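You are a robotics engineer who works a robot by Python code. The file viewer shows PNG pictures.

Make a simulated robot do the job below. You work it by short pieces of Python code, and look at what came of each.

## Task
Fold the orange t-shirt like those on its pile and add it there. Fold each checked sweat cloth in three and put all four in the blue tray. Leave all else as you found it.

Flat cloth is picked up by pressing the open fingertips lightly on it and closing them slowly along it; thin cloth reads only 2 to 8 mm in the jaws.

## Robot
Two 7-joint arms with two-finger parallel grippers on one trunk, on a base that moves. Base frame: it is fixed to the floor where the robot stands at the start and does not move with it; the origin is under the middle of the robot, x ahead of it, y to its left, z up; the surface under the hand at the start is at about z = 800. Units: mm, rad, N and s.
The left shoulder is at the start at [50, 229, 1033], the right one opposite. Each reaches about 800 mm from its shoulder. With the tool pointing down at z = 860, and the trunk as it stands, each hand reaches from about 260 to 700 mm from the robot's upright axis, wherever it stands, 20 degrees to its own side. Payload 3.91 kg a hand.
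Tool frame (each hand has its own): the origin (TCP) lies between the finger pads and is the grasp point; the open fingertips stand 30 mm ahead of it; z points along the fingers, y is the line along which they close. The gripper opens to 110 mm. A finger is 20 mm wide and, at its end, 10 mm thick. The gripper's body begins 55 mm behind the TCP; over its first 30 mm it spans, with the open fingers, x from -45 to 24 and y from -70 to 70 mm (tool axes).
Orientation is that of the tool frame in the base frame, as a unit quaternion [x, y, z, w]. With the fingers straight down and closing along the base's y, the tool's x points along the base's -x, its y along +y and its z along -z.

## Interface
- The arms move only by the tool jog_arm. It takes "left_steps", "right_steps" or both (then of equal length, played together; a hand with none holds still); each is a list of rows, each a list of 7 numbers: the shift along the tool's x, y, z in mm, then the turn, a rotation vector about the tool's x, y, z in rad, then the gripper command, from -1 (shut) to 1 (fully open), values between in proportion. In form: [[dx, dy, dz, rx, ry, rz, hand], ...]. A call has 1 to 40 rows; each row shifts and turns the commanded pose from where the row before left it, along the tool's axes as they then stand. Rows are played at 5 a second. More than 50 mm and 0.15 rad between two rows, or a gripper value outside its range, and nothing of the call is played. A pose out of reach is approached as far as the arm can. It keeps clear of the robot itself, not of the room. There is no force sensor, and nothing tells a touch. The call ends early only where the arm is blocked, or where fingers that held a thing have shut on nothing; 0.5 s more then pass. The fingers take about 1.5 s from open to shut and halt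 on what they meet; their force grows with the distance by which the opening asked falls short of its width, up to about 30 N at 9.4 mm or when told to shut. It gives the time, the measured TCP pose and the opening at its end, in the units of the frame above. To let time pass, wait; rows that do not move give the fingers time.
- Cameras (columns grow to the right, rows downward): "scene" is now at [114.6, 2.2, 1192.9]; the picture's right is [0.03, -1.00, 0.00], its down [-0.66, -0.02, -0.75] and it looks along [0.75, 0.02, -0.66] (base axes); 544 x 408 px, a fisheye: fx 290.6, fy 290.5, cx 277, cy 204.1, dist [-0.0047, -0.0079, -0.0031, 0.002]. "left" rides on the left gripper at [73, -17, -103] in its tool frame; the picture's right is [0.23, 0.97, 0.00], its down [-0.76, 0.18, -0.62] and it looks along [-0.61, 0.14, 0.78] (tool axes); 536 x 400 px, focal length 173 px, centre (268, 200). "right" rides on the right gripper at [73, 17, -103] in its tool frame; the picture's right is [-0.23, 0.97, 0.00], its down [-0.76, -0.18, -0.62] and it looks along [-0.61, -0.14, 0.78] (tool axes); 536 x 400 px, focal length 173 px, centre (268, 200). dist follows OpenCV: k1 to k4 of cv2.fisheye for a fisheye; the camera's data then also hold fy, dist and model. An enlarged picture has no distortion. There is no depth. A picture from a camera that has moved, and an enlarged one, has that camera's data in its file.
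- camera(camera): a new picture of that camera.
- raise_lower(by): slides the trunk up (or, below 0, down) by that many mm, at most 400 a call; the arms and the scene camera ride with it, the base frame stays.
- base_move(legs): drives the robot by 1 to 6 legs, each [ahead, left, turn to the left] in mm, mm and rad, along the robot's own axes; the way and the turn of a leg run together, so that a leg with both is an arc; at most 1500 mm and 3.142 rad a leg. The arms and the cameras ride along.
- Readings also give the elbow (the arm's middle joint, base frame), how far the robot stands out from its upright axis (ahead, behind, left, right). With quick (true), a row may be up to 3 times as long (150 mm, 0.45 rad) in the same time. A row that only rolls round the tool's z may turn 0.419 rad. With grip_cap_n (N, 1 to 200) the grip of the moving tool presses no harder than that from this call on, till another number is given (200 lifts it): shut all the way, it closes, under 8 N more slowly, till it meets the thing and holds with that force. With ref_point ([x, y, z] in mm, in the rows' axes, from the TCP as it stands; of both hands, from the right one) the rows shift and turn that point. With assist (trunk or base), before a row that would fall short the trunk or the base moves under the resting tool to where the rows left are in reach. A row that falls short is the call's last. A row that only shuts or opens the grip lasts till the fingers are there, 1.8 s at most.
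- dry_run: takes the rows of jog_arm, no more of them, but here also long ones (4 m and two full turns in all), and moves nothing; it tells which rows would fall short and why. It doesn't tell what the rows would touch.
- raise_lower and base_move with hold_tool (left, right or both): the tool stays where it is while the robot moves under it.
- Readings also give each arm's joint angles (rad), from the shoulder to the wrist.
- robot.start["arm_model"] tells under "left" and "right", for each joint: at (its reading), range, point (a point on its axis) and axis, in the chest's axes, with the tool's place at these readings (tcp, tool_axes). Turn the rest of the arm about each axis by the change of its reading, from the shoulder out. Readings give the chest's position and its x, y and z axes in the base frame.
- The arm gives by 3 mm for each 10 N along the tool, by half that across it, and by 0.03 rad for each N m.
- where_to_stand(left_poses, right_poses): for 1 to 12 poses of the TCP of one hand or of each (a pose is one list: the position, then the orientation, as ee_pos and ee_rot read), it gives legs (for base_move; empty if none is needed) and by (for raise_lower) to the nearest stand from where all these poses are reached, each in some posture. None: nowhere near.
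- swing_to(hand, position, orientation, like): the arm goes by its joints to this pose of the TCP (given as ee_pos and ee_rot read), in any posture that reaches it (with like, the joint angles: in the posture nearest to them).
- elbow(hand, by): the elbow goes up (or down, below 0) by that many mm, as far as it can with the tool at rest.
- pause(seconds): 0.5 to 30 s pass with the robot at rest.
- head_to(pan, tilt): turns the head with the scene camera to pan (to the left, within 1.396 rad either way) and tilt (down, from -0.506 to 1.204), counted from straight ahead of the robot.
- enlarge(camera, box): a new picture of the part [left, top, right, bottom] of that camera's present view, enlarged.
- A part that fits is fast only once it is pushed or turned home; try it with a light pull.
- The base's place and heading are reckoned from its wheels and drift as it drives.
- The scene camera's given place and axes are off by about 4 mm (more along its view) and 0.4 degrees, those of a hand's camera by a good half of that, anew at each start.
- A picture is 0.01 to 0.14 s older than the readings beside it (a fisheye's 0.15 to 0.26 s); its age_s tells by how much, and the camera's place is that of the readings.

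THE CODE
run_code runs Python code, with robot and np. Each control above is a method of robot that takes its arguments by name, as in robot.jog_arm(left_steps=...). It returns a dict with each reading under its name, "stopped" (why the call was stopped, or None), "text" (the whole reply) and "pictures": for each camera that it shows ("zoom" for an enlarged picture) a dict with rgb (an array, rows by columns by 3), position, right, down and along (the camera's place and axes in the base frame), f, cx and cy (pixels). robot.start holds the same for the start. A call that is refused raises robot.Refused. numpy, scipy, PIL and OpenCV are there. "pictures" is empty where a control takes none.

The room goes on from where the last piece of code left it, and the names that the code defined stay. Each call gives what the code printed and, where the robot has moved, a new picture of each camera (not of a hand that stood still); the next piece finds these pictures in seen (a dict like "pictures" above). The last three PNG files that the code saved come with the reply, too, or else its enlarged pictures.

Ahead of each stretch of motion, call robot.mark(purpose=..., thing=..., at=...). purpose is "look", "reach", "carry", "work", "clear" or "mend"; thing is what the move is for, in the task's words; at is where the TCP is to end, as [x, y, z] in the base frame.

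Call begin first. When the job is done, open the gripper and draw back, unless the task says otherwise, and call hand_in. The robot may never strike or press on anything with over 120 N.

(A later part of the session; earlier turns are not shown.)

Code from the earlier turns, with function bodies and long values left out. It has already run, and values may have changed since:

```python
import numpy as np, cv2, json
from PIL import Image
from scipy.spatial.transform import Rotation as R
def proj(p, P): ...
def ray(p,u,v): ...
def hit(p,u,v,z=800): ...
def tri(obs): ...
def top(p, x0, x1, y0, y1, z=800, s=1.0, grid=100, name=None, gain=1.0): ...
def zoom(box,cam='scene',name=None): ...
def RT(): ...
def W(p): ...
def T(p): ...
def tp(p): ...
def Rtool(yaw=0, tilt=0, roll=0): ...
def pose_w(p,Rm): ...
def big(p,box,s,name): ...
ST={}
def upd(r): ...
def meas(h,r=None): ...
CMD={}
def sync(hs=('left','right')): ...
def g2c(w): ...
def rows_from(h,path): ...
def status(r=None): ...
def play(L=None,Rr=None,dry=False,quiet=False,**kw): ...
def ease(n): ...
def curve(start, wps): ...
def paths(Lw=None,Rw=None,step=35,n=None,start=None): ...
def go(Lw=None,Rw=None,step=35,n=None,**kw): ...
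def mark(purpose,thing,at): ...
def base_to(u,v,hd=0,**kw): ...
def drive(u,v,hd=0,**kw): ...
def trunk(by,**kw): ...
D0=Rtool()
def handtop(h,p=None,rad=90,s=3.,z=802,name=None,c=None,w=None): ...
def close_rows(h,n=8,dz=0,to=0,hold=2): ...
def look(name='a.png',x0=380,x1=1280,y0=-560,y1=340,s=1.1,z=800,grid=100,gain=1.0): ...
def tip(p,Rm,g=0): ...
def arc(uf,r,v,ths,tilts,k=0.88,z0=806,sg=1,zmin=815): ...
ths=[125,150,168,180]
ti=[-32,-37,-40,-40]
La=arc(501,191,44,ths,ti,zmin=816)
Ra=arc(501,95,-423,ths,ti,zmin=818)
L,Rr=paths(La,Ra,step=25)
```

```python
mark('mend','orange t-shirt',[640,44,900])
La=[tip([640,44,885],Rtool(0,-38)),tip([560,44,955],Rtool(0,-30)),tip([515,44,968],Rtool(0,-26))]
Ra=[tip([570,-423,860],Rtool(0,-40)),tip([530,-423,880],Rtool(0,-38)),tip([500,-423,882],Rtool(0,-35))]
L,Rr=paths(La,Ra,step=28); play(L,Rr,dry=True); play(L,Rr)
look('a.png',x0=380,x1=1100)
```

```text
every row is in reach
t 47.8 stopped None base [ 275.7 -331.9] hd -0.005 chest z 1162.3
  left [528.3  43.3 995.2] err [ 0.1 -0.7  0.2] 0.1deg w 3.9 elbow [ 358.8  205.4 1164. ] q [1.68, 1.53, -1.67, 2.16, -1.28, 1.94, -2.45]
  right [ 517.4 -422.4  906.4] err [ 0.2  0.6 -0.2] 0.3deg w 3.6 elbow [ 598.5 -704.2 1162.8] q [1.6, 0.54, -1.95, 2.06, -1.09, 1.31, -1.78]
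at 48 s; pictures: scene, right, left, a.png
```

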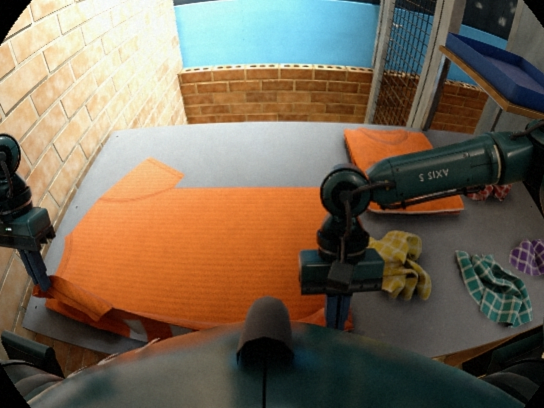

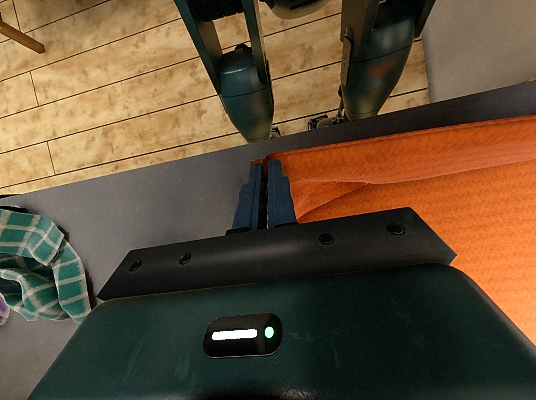

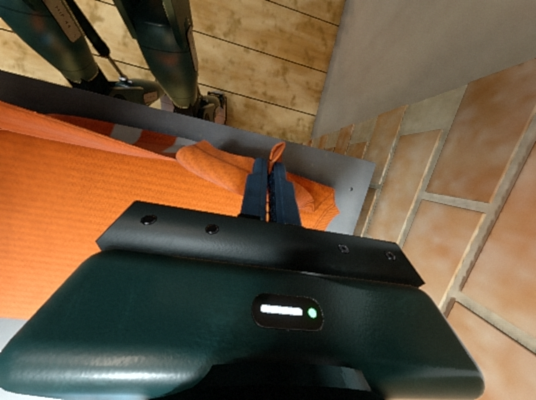

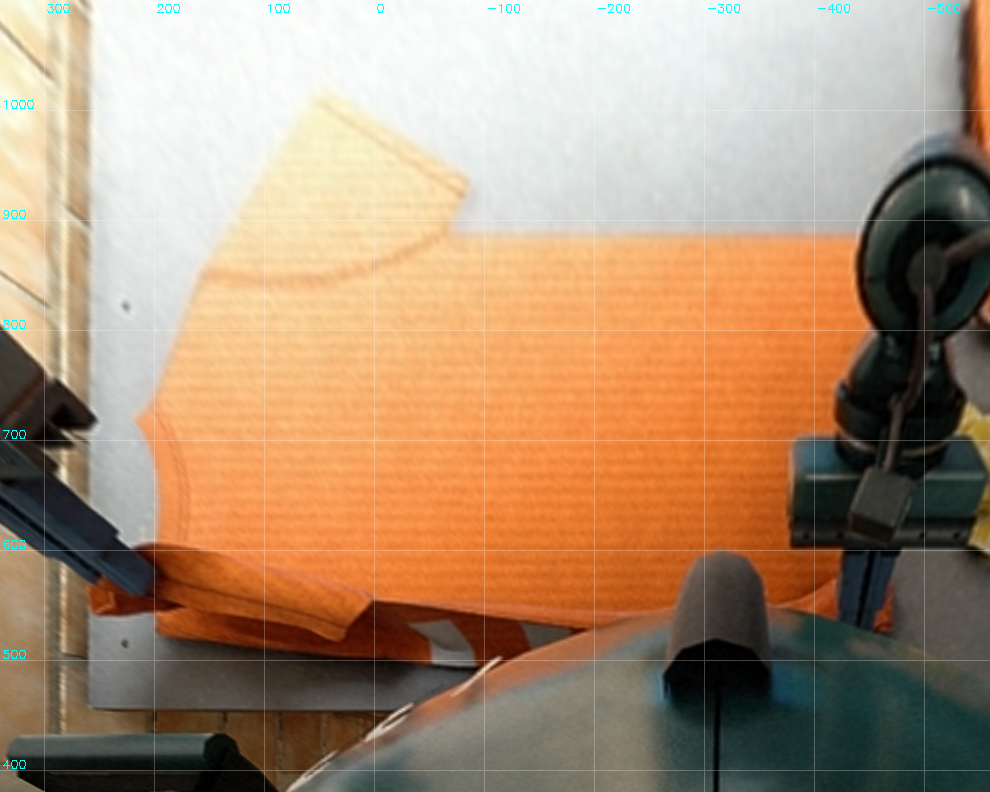

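```python
La=[tip([470,44,962],Rtool(0,-26)),tip([540,44,955],Rtool(0,-33)),tip([595,44,915],Rtool(0,-42)),tip([625,44,875],Rtool(0,-46))]
Ra=[tip([490,-423,882],Rtool(0,-40)),tip([510,-423,880],Rtool(0,-48)),tip([532,-423,868],Rtool(0,-56)),tip([546,-423,853],Rtool(0,-62))]
L,Rr=paths(La,Ra,step=25); play(L,Rr,dry=True)
```

```text
every row is in reach
at 49 s; pictures: scene
```

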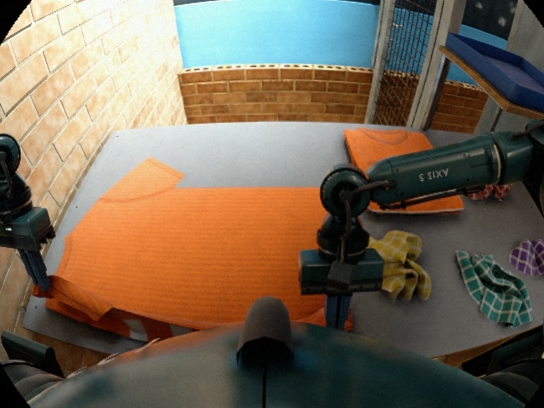

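```python
mark('work','orange t-shirt',[640,44,895])
play(L,Rr)
look('a.png',x0=380,x1=1100)
```

```text
t 51.0 stopped None base [ 275.7 -331.9] hd -0.005 chest z 1161.2
  left [646.1  43.8 896.1] err [-0.4 -0.2  0.3] 0.3deg w 3.9 elbow [ 518.1  138.7 1132. ] q [1.45, 0.96, -1.82, 1.36, -1.25, 1.96, -2.72]
  right [ 571.9 -423.   867.3] err [-0.6 -0.   0.2] 0.3deg w 3.6 elbow [ 610.7 -657.6 1092.9] q [1.36, 0.37, -1.94, 1.45, -0.79, 1.69, -2.18]
at 51 s; pictures: scene, right, left, a.png
```

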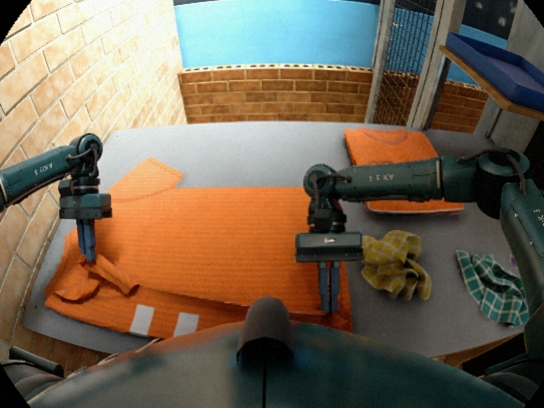

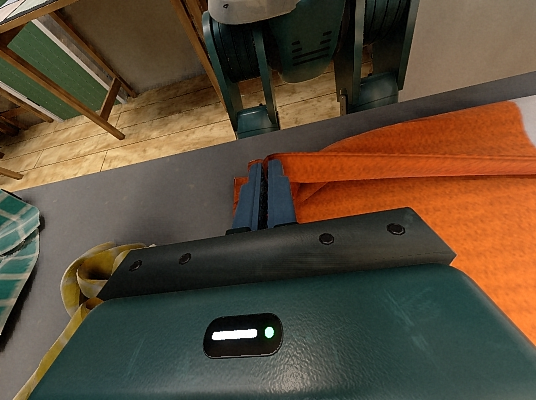

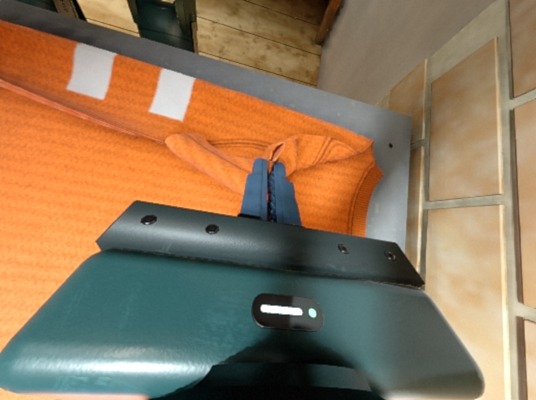

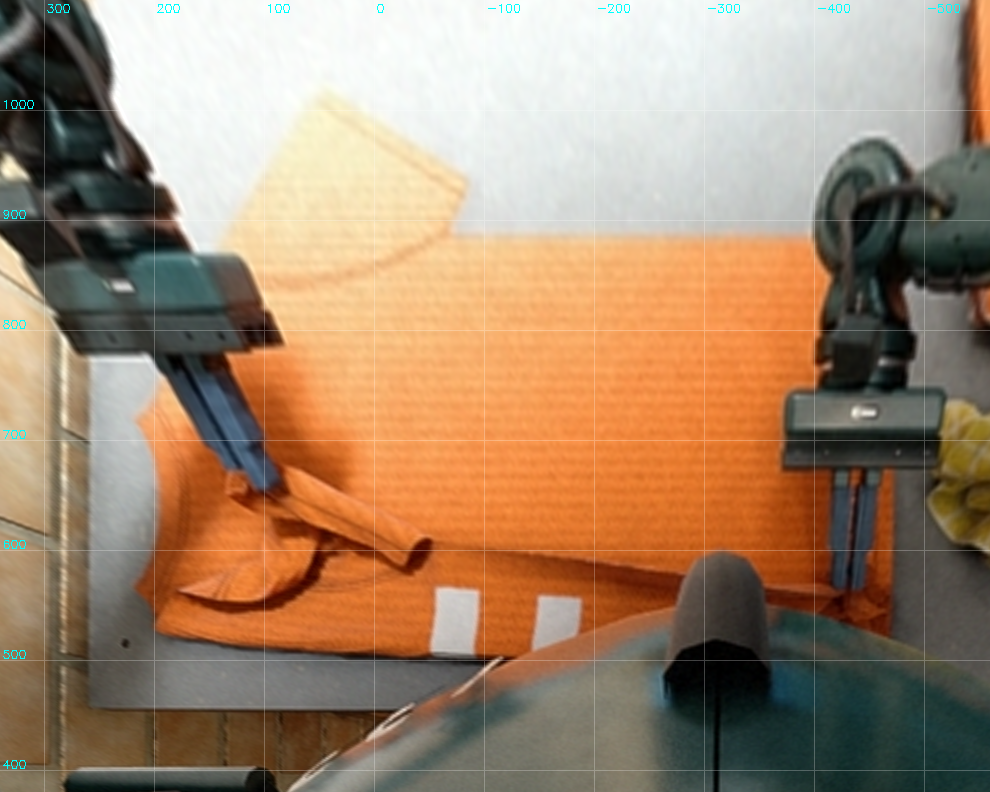

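```python
go([tip([668,26,852],Rtool(0,-46))],[tip([552,-423,846],Rtool(0,-62))],n=4)
look('b.png',x0=380,x1=1100)
mark('clear','orange t-shirt',[730,26,930])
go([tip([675,26,853],Rtool(0,-46),50),tip([720,26,880],Rtool(0,-35),60),tip([760,26,930],Rtool(0,-10),50)],
   [tip([558,-423,846],Rtool(0,-62),50),tip([610,-423,865],Rtool(0,-50),60),tip([680,-423,920],Rtool(0,-20),50)],n=12)
look('a.png',x0=380,x1=1100)
```

```text
t 52.4 stopped None base [ 275.7 -331.9] hd -0.005 chest z 1161.2
  left [689.3  24.9 873.3] err [-0.3 -1.1  0.5] 0.1deg w 3.9 elbow [ 556.1   98.8 1115. ] q [1.4, 0.78, -1.81, 1.1, -1.26, 1.96, -2.8]
  right [ 578.6 -422.5  860.1] err [0.1 0.5 0. ] 0.3deg w 3.6 elbow [ 610.7 -652.6 1089. ] q [1.35, 0.35, -1.94, 1.4, -0.79, 1.71, -2.2]
t 55.6 stopped None base [ 275.7 -331.9] hd -0.005 chest z 1163.4
  left [765.7  26.  960. ] err [ 0.5 -0.   0.5] 0.2deg w 51.4 elbow [ 520.7  137.1 1173. ] q [1.63, 0.95, -1.72, 1.4, -1.44, 1.64, -2.7]
  right [ 690.7 -423.   948.2] err [0.4 0.  0. ] 0.2deg w 49.6 elbow [ 609.2 -675.7 1198.8] q [1.72, 0.44, -1.88, 1.59, -1.12, 1.48, -2.08]
at 56 s; pictures: scene, right, left, b.png, a.png
```

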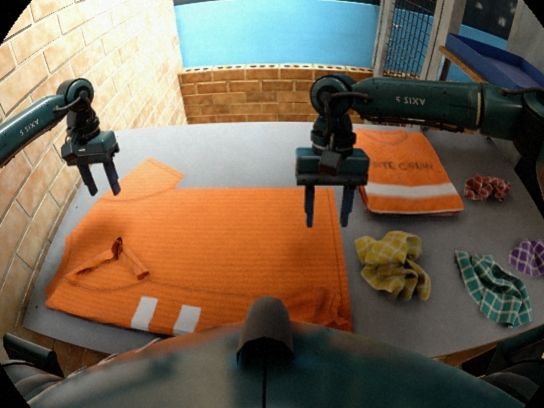

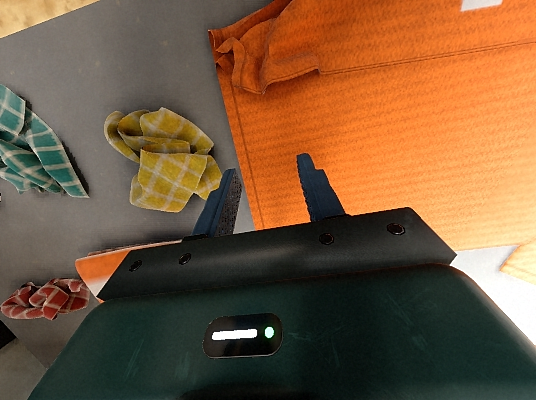

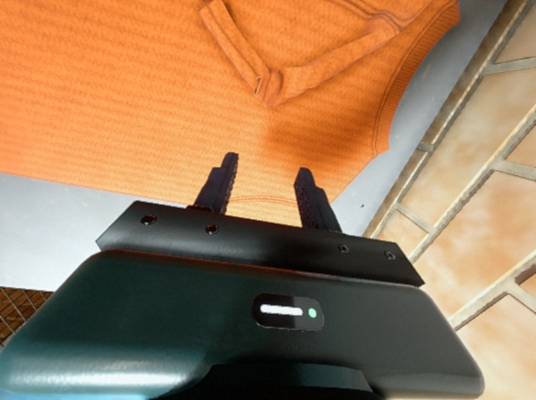

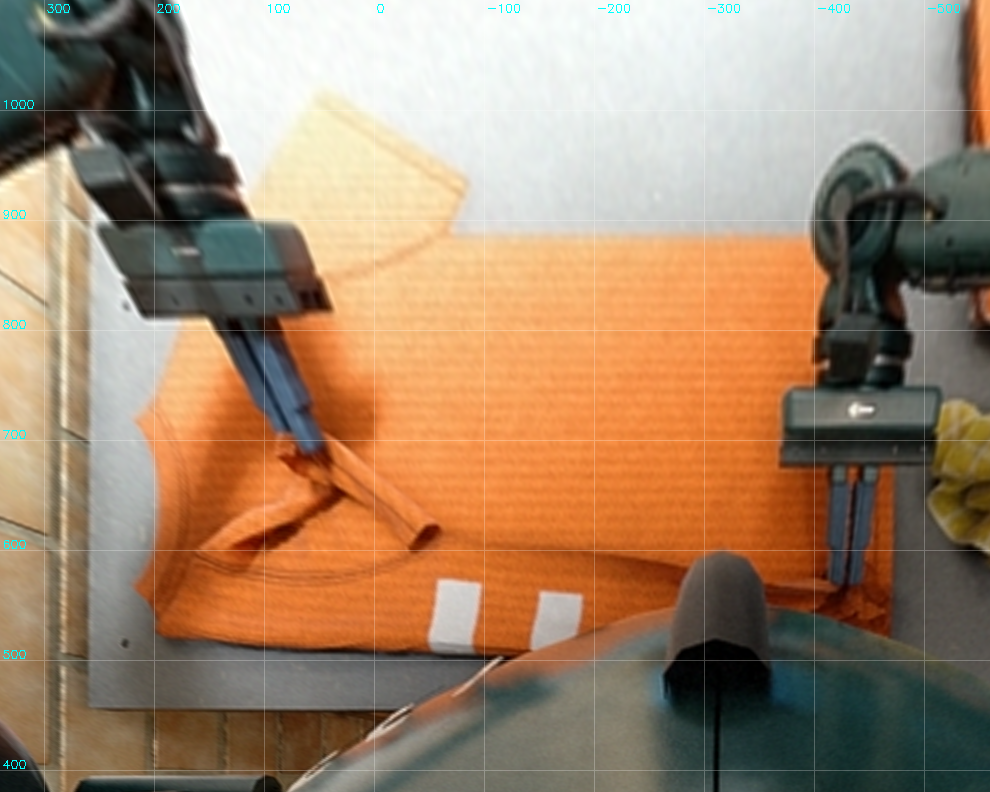

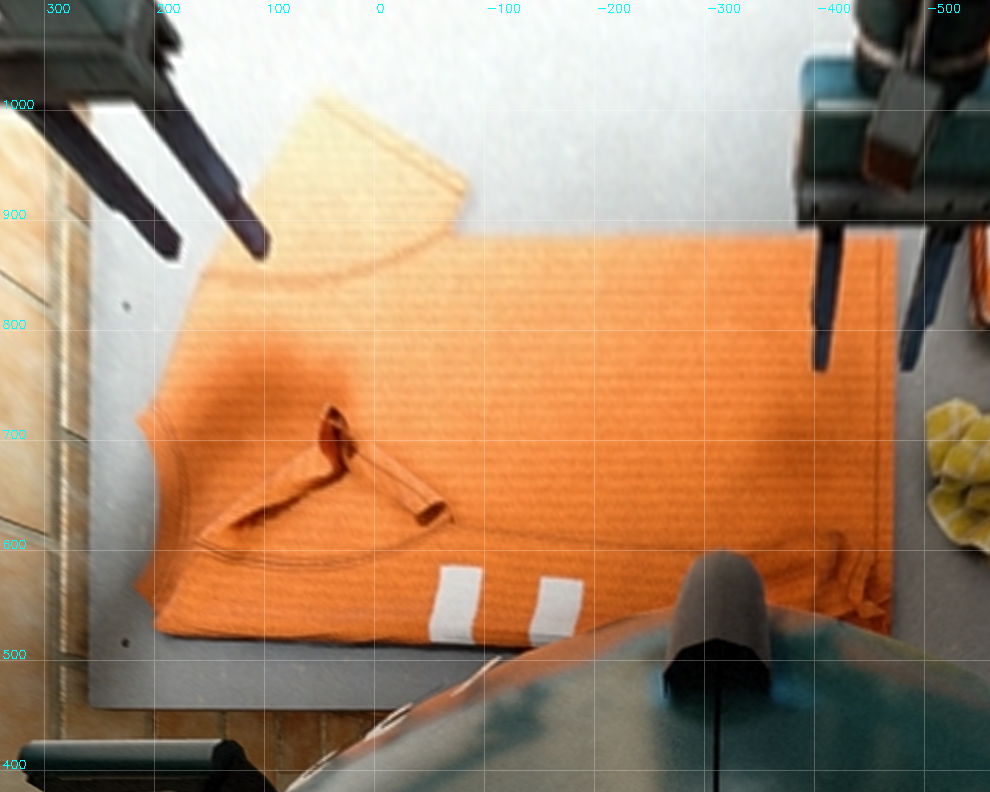

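```python
a=zoom([190,0,350,120],'right',name='a.png')
b=zoom([180,0,470,130],'left',name='b.png')
top(tp(seen['right']),440,720,-520,-150,s=2.5,grid=50,name='c.png')
```

```text
at 56 s; pictures: a.png, b.png, c.png
```

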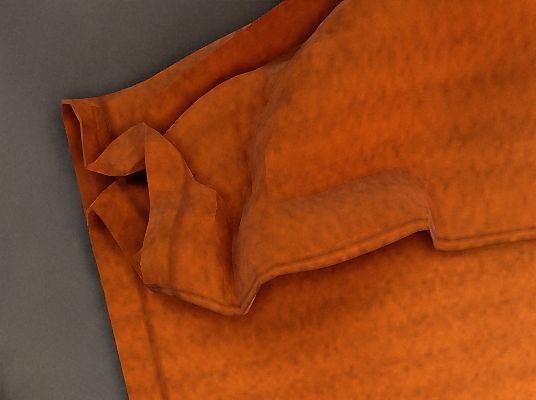

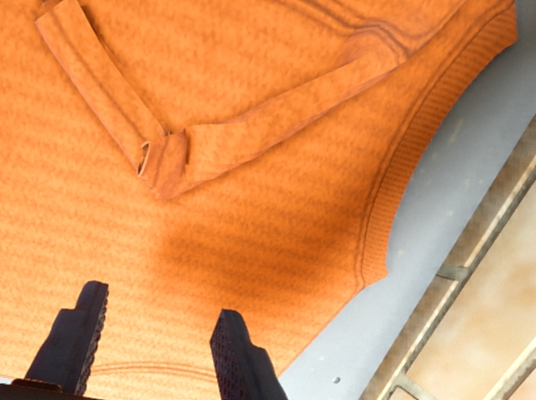

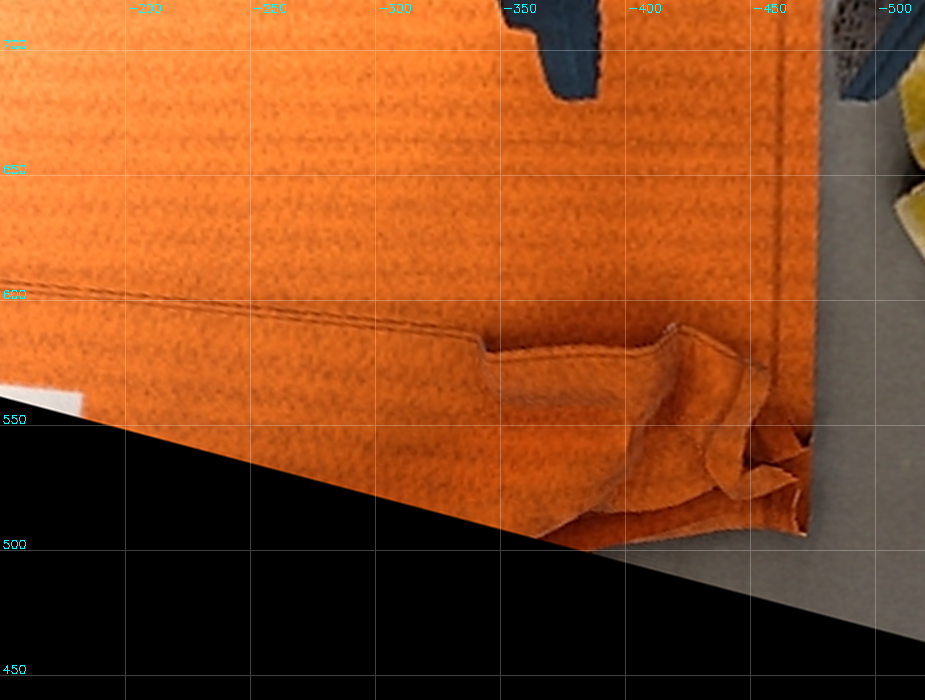

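```python
za=tp(a)
zs=tp(zoom([270,265,370,340],name='a.png'))
for ul in (960,975,995):
  for rl in (90,-90):
    r=robot.where_to_stand(left_poses=[pose_w([ul,40,832],Rtool(0,0,rl))],right_poses=[pose_w([872,-455,832],Rtool(0,0,-rl))]); print(ul,rl,r['text'].replace('\n',' | '))
```

```text
960 90 legs: [[1050.0, 150.0, 0.0]] | by: -300.0
960 -90 legs: [[1050.0, 150.0, 0.0]] | by: -300.0
975 90 legs: [[1050.0, 150.0, 0.0]] | by: -300.0
975 -90 legs: [[1050.0, 150.0, 0.0]] | by: -300.0
995 90 legs: [[1050.0, 150.0, 0.0]] | by: -300.0
995 -90 legs: [[1050.0, 150.0, 0.0]] | by: -300.0
at 56 s; pictures: scene, a.png
```

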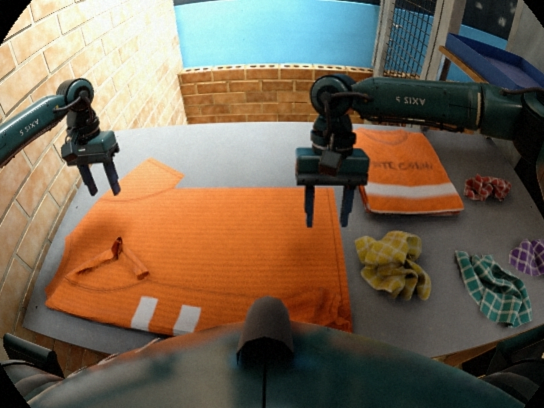

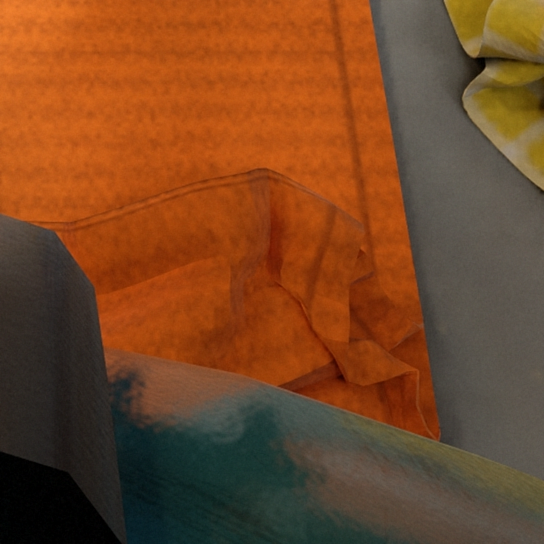

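```python
for p1,p2 in [((145,283),(363,228)),((245,313),(268,170)),((62,101),(440,440)),((145,125),(348,384)),((90,212),(424,325))]:
    print(tri([(za,*p1),(zs,*p2)]))
AM=robot.start['arm_model']
def fk(h,q,r=None):
    r=r or ST['r']; m=AM[h]
    Rm=np.eye(3); t=np.zeros(3); pts=[]
    for i in range(7):
        ax=np.array(m['axis'][i]); ax=ax/np.linalg.norm(ax); pt=np.array(m['point'][i])
        pts.append(Rm@pt+t)
        Ri=R.from_rotvec(ax*(q[i]-m['at'][i])).as_matrix()
        t=t+Rm@(pt-Ri@pt); Rm=Rm@Ri
    tcp=Rm@np.array(m['tcp'])+t; ax=Rm@np.array(m['tool_axes']).T
    return tcp,ax,np.array(pts)
def chest(r=None):
    r=r or ST['r']; return T(r['chest position']), RT().T@np.array(r['chest axes']).T
for h in ('left','right'):
    tcp,ax,pts=fk(h,ST['r'][h+'_joint angles']); c,C=chest(); print(c+C@tcp,meas(h)[0],c+C@pts[3],T(ST['r'][h+'_elbow']))
```

```text
(array([ 581.3, -449.5,  830.2]), [1.6293005824962263, 1.629300582496111])
(array([ 600.2, -416.6,  835.6]), [0.7218896305899059, 0.7218896305898741])
(array([ 515.8, -466.5,  815.9]), [1.149303576745953, 1.1493035767457915])
(array([ 532. , -438.3,  820.2]), [1.4457741427011406, 1.4457741427010569])
(array([ 551.4, -466.3,  819.9]), [0.5343302666758388, 0.5343302666757087])
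[765.8  25.9 960.6] [765.7  26.  960. ] [ 521.   137.5 1172.8] [ 520.7  137.1 1173. ]
[ 690.4 -422.9  948.8] [ 690.7 -423.   948.2] [ 609.5 -675.7 1199.1] [ 609.2 -675.7 1198.8]
at 56 s; pictures: none, as the robot has not moved
```

```python
mark('mend','orange t-shirt',[590,-440,846])
Rr9=Rtool(0,0,-90)
L,Rr=paths(None,[tip([600,-438,865],Rtool(0,0,-80),44),tip([590,-440,838],Rr9,40),tip([590,-440,816],Rr9,40)],step=35)
play(L,Rr,dry=True); play(L,Rr)
a=zoom([170,80,370,230],'right',name='a.png')
```

```text
every row is in reach
t 58.9 stopped None base [ 275.7 -331.9] hd -0.005 chest z 1162.1
  left [765.6  25.8 959.9] err [ 0.4 -0.2  0.4] 0.3deg w 51.4 elbow [ 520.9  137.1 1171.8] q [1.64, 0.95, -1.72, 1.4, -1.44, 1.65, -2.7]
  right [ 589.7 -439.5  846.4] err [-0.3  0.5  0.4] 0.3deg w 39.6 elbow [ 602.3 -690.8 1200.1] q [1.75, 0.48, -2.23, 2.17, -1.78, 1.01, 0.12]
at 59 s; pictures: scene, right, a.png
```

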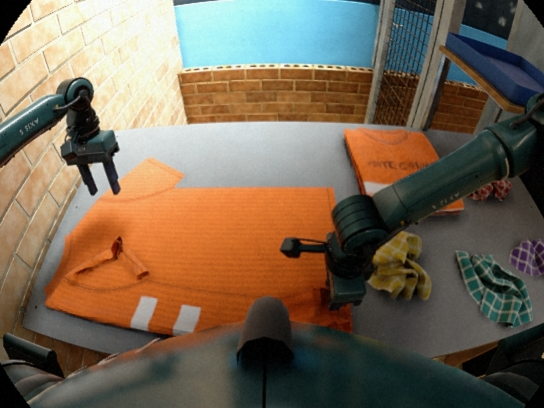

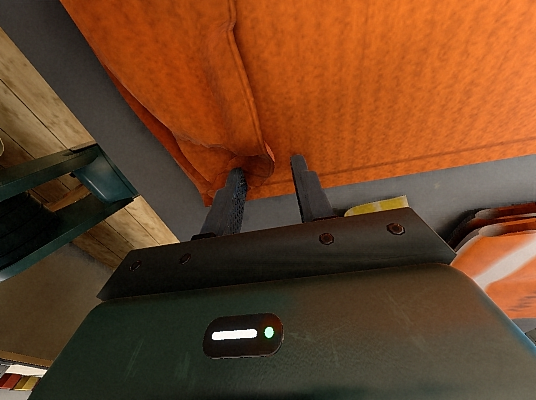

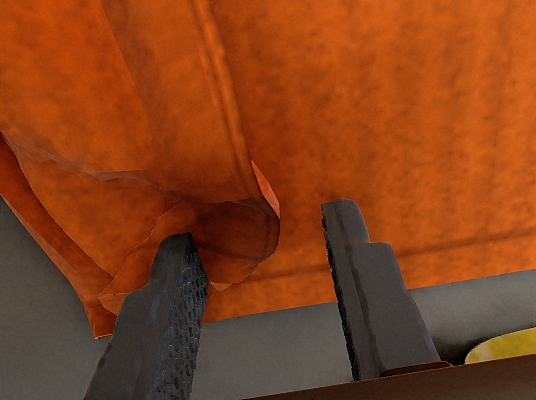

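```python
play(None,close_rows('right',n=2,hold=0))
go(None,[tip([598,-448,824],Rtool(0,-20,-90),0),tip([606,-456,818],Rtool(0,-45,-90),0)],n=7)
a=zoom([150,60,370,230],'right',name='a.png')
zs=tp(zoom([270,265,370,340],name='b.png'))
```

```text
t 64.8 stopped None base [ 275.7 -331.9] hd -0.005 chest z 1162.0
  left [765.6  25.9 959.9] err [ 0.4 -0.1  0.4] 0.3deg w 51.4 elbow [ 520.9  137.1 1171.8] q [1.64, 0.95, -1.72, 1.4, -1.44, 1.65, -2.7]
  right [ 589.6 -439.5  845.9] err [-0.4  0.5 -0.1] 0.0deg w 2.5 elbow [ 602.3 -690.8 1200.1] q [1.75, 0.48, -2.23, 2.17, -1.78, 1.01, 0.13]
t 66.6 stopped None base [ 275.7 -331.9] hd -0.005 chest z 1163.2
  left [765.5  25.9 959.8] err [ 0.3 -0.1  0.3] 0.3deg w 51.4 elbow [ 520.9  137.1 1171.8] q [1.63, 0.95, -1.72, 1.4, -1.44, 1.64, -2.7]
  right [ 627.  -455.4  839.2] err [-0.2  0.6 -0. ] 0.2deg w 2.5 elbow [ 613.3 -665.2 1131.2] q [1.49, 0.4, -2.09, 1.42, -0.91, 1.51, -0.75]
at 67 s; pictures: scene, right, a.png, b.png
```

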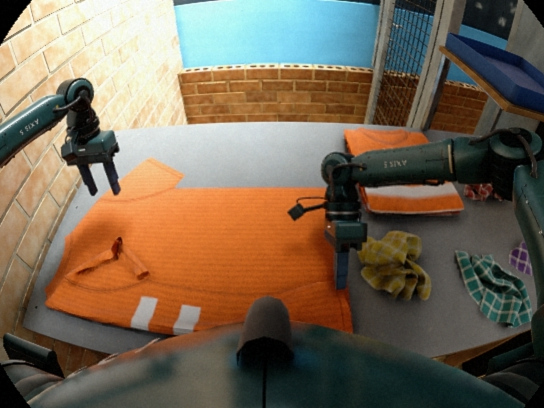

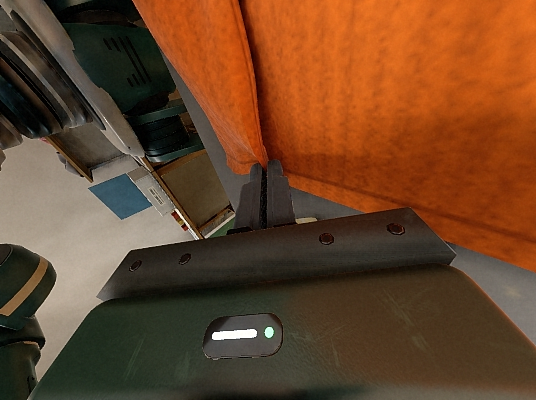

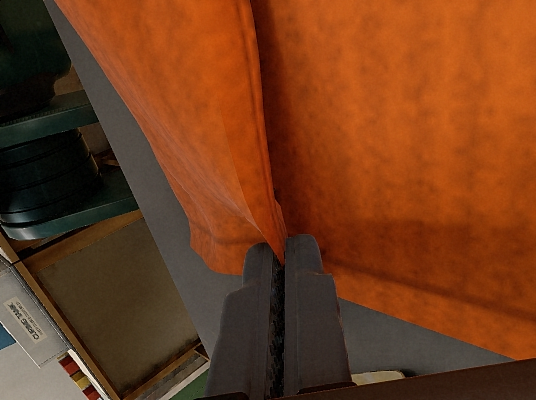

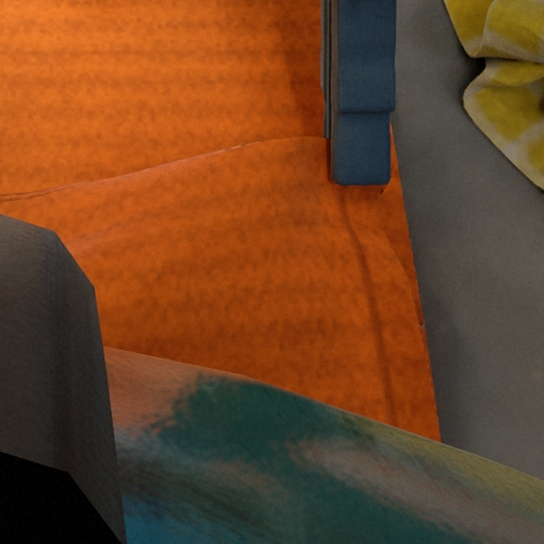

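```python
mark('clear','orange t-shirt',[700,-458,900])
go(None,[tip([609,-457,819],Rtool(0,-45,-90),16),tip([640,-458,835],Rtool(0,-40,-90),26),tip([720,-460,880],Rtool(0,-15,-90),40)],n=10)
mark('reach','orange t-shirt',[985,20,830])
drive(303,-332,0)
zz=look('a.png',x0=440,x1=1100)
```

```text
t 69.2 stopped None base [ 275.7 -331.9] hd -0.005 chest z 1161.2
  left [765.5  25.9 960. ] err [ 0.3 -0.1  0.5] 0.3deg w 51.4 elbow [ 520.9  137.2 1171. ] q [1.64, 0.95, -1.72, 1.4, -1.44, 1.65, -2.7]
  right [ 727.7 -459.2  909.6] err [-0.   0.8  0.6] 0.1deg w 39.0 elbow [ 606.2 -680.1 1207.1] q [1.76, 0.45, -2.07, 1.52, -1.14, 1.32, -0.66]
t 70.3 stopped None base [ 303.1 -331.6] hd 0.000 chest z 1161.1
  left [792.6  27.8 959.5] err [0. 0. 0.] 0.0deg w 51.4 elbow [ 547.3  138.1 1171.1] q [1.64, 0.95, -1.72, 1.4, -1.44, 1.65, -2.7]
  right [ 756.5 -457.9  909. ] err [0. 0. 0.] 0.0deg w 39.0 elbow [ 636.  -678.8 1205.8] q [1.76, 0.45, -2.07, 1.52, -1.14, 1.32, -0.66]
at 70 s; pictures: scene, right, left, a.png
```

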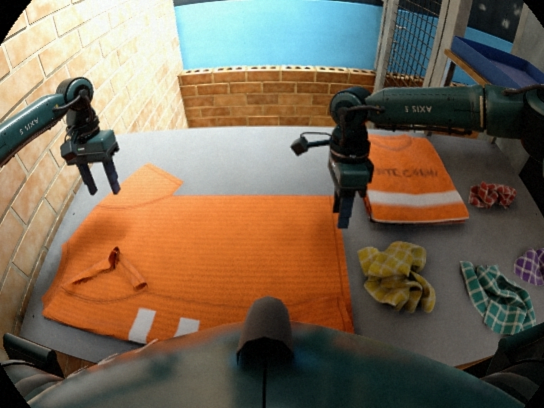

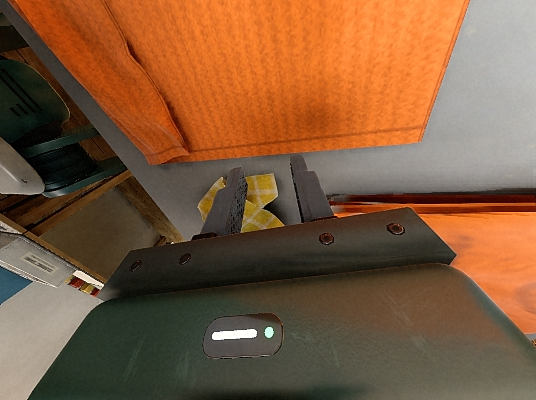

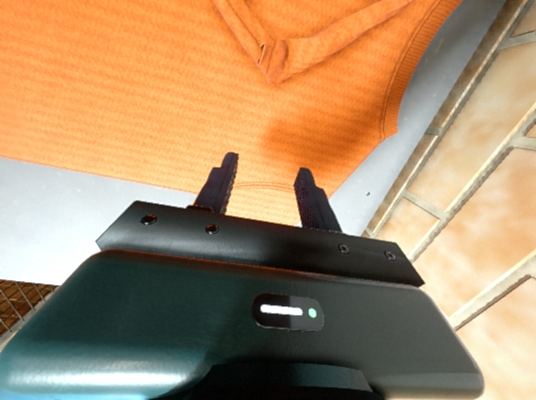

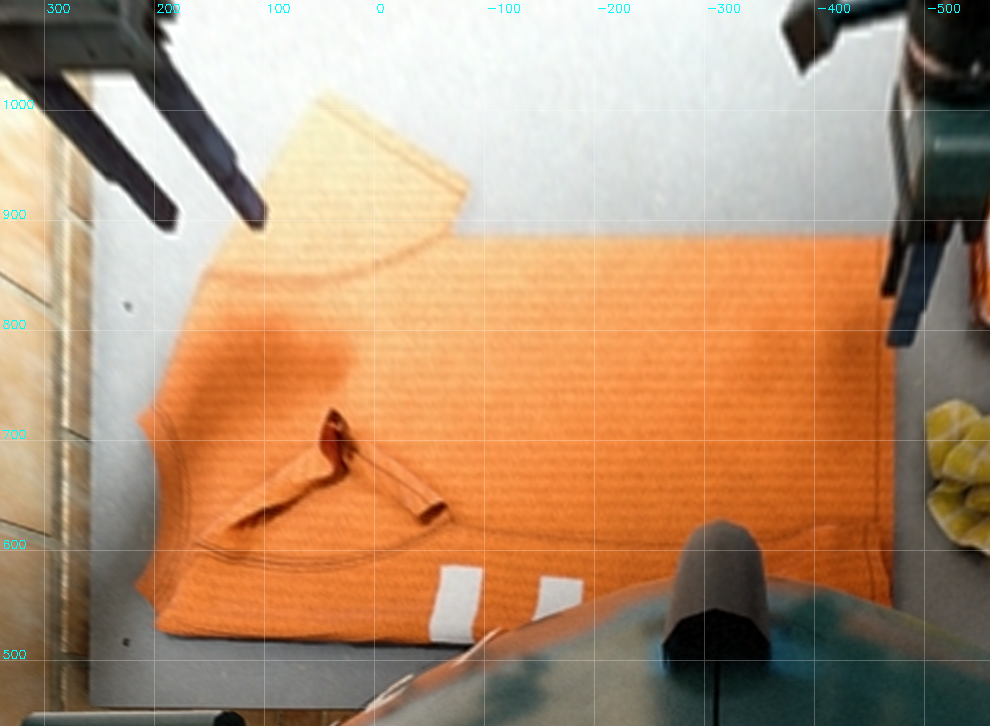

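```python
za=tp(zoom([200,0,360,120],'left',name='a.png'))
zs=tp(zoom([60,225,165,305],name='b.png'))
zr=tp(robot.camera(camera='right')['pictures']['right'])
print(hit(zr,421,142,802),hit(zr,188,160,806),hit(zr,150,165,806))
```

```text
[ 885.6 -479.1  802. ] [ 595.7 -470.3  806. ] [ 512.6 -472.   806. ]
at 70 s; pictures: a.png, b.png
```

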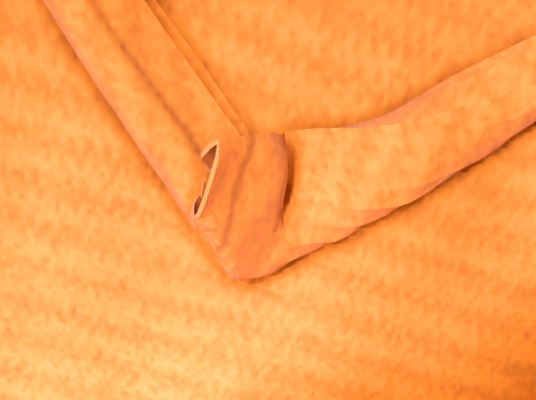

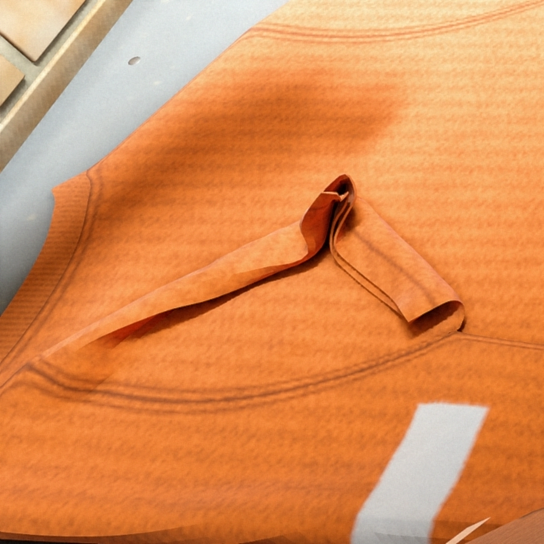

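```python
mark('mend','orange t-shirt',[770,45,840])
go([tip([690,34,880],Rtool(0,-10),14),tip([635,36,830],Rtool(0,-5),12),tip([635,37,809],Rtool(0,0),12)],None,step=35,quiet=True)
go([tip([700,41,809],Rtool(0,0),12),tip([760,45,810],Rtool(0,0),12),tip([790,45,835],Rtool(0,0),12)],None,step=16)
zs=tp(zoom([60,200,185,305],name='b.png'))
```

```text
t 74.9 stopped None base [ 303.3 -331.7] hd 0.000 chest z 1162.1
  left [789.   45.1 865.7] err [-1.   0.1  0.7] 0.3deg w 10.8 elbow [ 523.1  155.1 1140.1] q [1.46, 1.04, -1.75, 1.5, -1.6, 1.29, -2.68]
  right [ 756.3 -457.9  909.3] err [-0.2 -0.1  0.3] 0.0deg w 39.0 elbow [ 636.1 -678.7 1207. ] q [1.76, 0.45, -2.07, 1.52, -1.14, 1.32, -0.66]
at 75 s; pictures: scene, left, b.png
```

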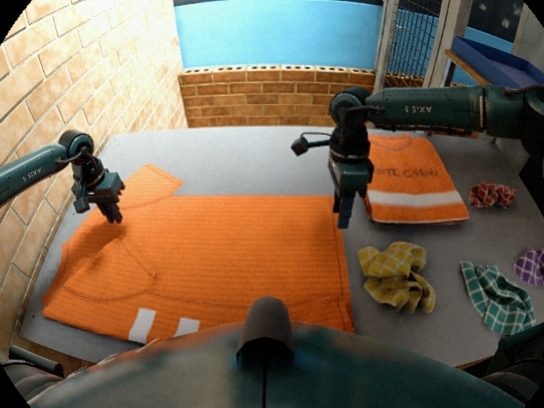

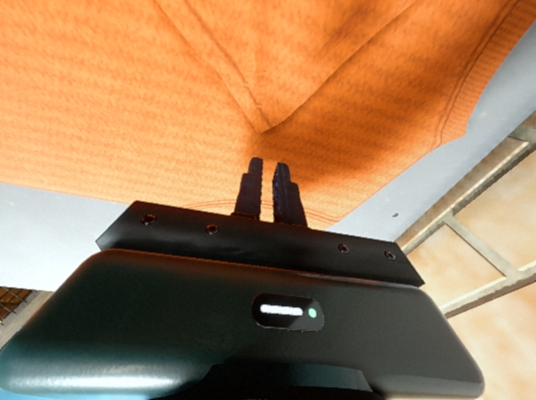

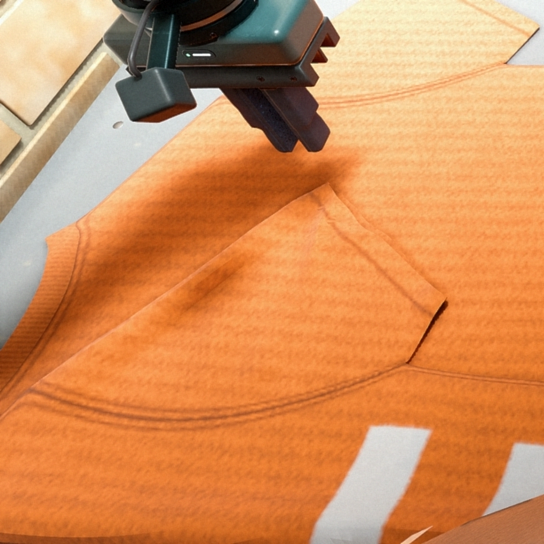

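```python
mark('reach','orange t-shirt',[987,25,832])
RL=Rtool(56.5,40,0)
L,Rr=paths([tip([900,43,850],Rtool(30,22),35),tip([994,41,838],RL,40),tip([997,41,820],RL,40)],
           [tip([830,-462,860],Rr9,40),tip([870,-464,835],Rr9,40),tip([872,-464,814],Rr9,40)],step=32)
play(L,Rr,dry=True); play(L,Rr)
Image.fromarray(np.hstack([handtop('left')[:540,:540],handtop('right')[:540,:540]])).save('a.png')
```

```text
every row is in reach
t 77.8 stopped None base [ 303.3 -331.7] hd 0.000 chest z 1161.2
  left [985.8  24.9 843.6] err [-0.6 -0.1  0.6] 0.2deg w 38.7 elbow [ 642.4  -17.7 1091.1] q [1.35, 0.34, -1.82, 0.62, -2.18, 1.11, -1.57]
  right [ 871.9 -464.4  844.1] err [-0.1 -0.4  0.1] 0.2deg w 39.0 elbow [ 654.3 -633.4 1153.8] q [1.58, 0.29, -2.07, 1.08, -1.31, 1.14, -0.84]
at 78 s; pictures: scene, right, left, a.png
```

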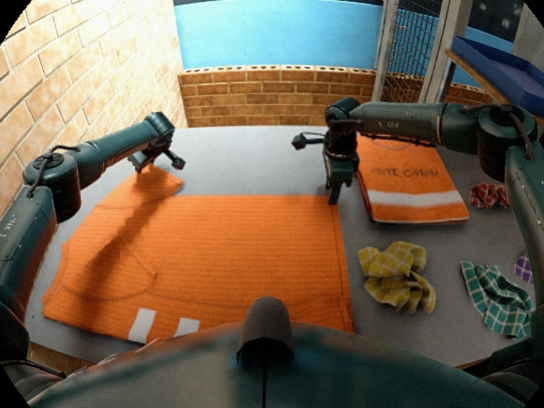

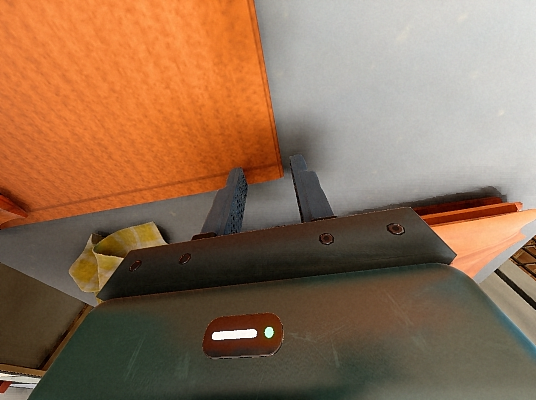

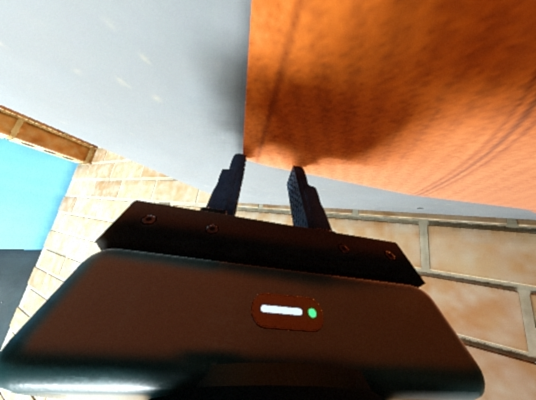

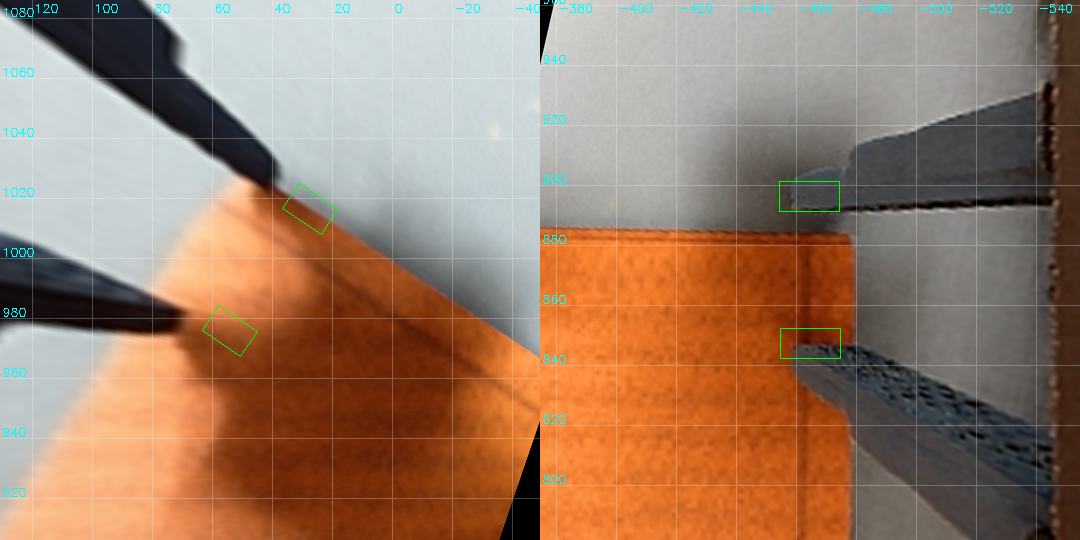

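```python
go([tip([1009,38.5,816],RL,40),tip([1010,38.5,806.5],RL,40)],[tip([870,-464,810],Rr9,40),tip([870,-464,800],Rr9,40)],n=4)
a=zoom([190,110,350,230],'left'); b=zoom([190,110,350,230],'right')
Image.fromarray(np.hstack([a['rgb'],b['rgb']])).save('a.png')
```

```text
t 79.0 stopped None base [ 303.3 -331.7] hd 0.000 chest z 1161.5
  left [998.6  23.  833.7] err [-0.7  0.5  4.2] 0.3deg w 38.9 elbow [ 647.9  -68.  1074.1] q [1.29, 0.17, -1.79, 0.28, -2.13, 1.02, -1.72]
  right [ 869.5 -463.7  832.2] err [-0.5  0.3  2.2] 0.3deg w 38.9 elbow [ 654.6 -631.4 1147.1] q [1.55, 0.29, -2.07, 1.07, -1.32, 1.12, -0.84]
at 79 s; pictures: scene, right, left, a.png
```

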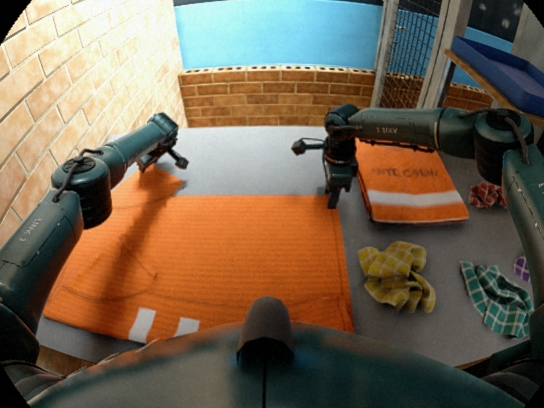

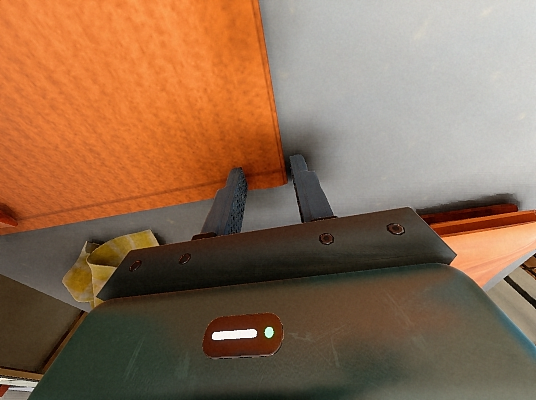

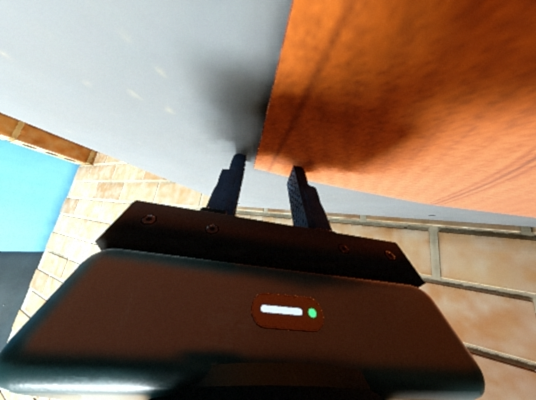

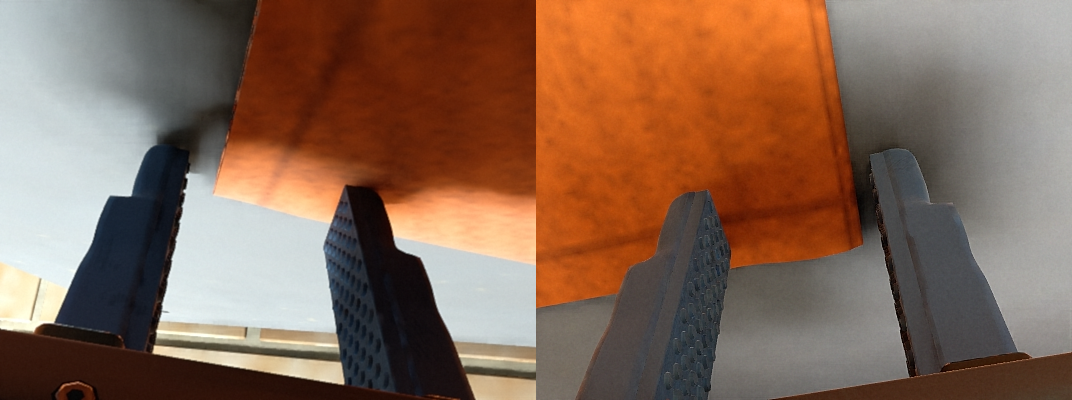

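```python
def sweep_rows(h,inward,n=8,dz=0,frac=0.45,hold=1):
    p,Rm,g=CMD[h]; inward=np.array([inward[0],inward[1],0.]); out=[]
    for i in range(n):
        f=(i+1)/n
        out.append((p+inward*g*frac*f+np.array([0,0,dz*min(1,(i+1)/2)]),Rm,g*(1-f)))
    return out+[out[-1]]*hold
play(sweep_rows('left',(-0.834,0.552),dz=1.5),sweep_rows('right',(-1,0)))
a=zoom([190,110,350,230],'left'); b=zoom([190,110,350,230],'right')
mark('work','orange t-shirt',[560,0,840])
go([(CMD['left'][0]+[-6,2,18],RL,0)],[(CMD['right'][0]+[-5,0,16],Rr9,0)],n=3)
c=zoom([190,110,350,230],'left'); d=zoom([190,110,350,230],'right')
Image.fromarray(np.vstack([np.hstack([a['rgb'],b['rgb']]),np.hstack([c['rgb'],d['rgb']])])).save('a.png')
```

```text
t 80.9 stopped None base [ 303.3 -331.7] hd 0.000 chest z 1161.1
  left [984.6  31.9 834. ] err [ 0.2 -0.4  3. ] 0.2deg w 2.5 elbow [ 641.4  -18.7 1085. ] q [1.33, 0.34, -1.83, 0.59, -2.18, 1.08, -1.57]
  right [ 851.6 -463.9  831.8] err [-0.4  0.1  1.8] 0.2deg w 5.5 elbow [ 651.4 -642.  1158.1] q [1.59, 0.32, -2.12, 1.19, -1.32, 1.08, -0.78]
t 82.0 stopped None base [ 303.3 -331.7] hd 0.000 chest z 1161.1
  left [978.   35.2 849.2] err [-0.4  0.9  0.2] 0.3deg w 2.5 elbow [ 637.     1.5 1097.8] q [1.37, 0.41, -1.83, 0.72, -2.19, 1.13, -1.53]
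  right [ 846.2 -464.3  846.4] err [-0.8 -0.3  0.4] 0.2deg w 5.5 elbow [ 650.1 -649.1 1169. ] q [1.63, 0.34, -2.12, 1.24, -1.33, 1.1, -0.75]
at 82 s; pictures: scene, right, left, a.png
```

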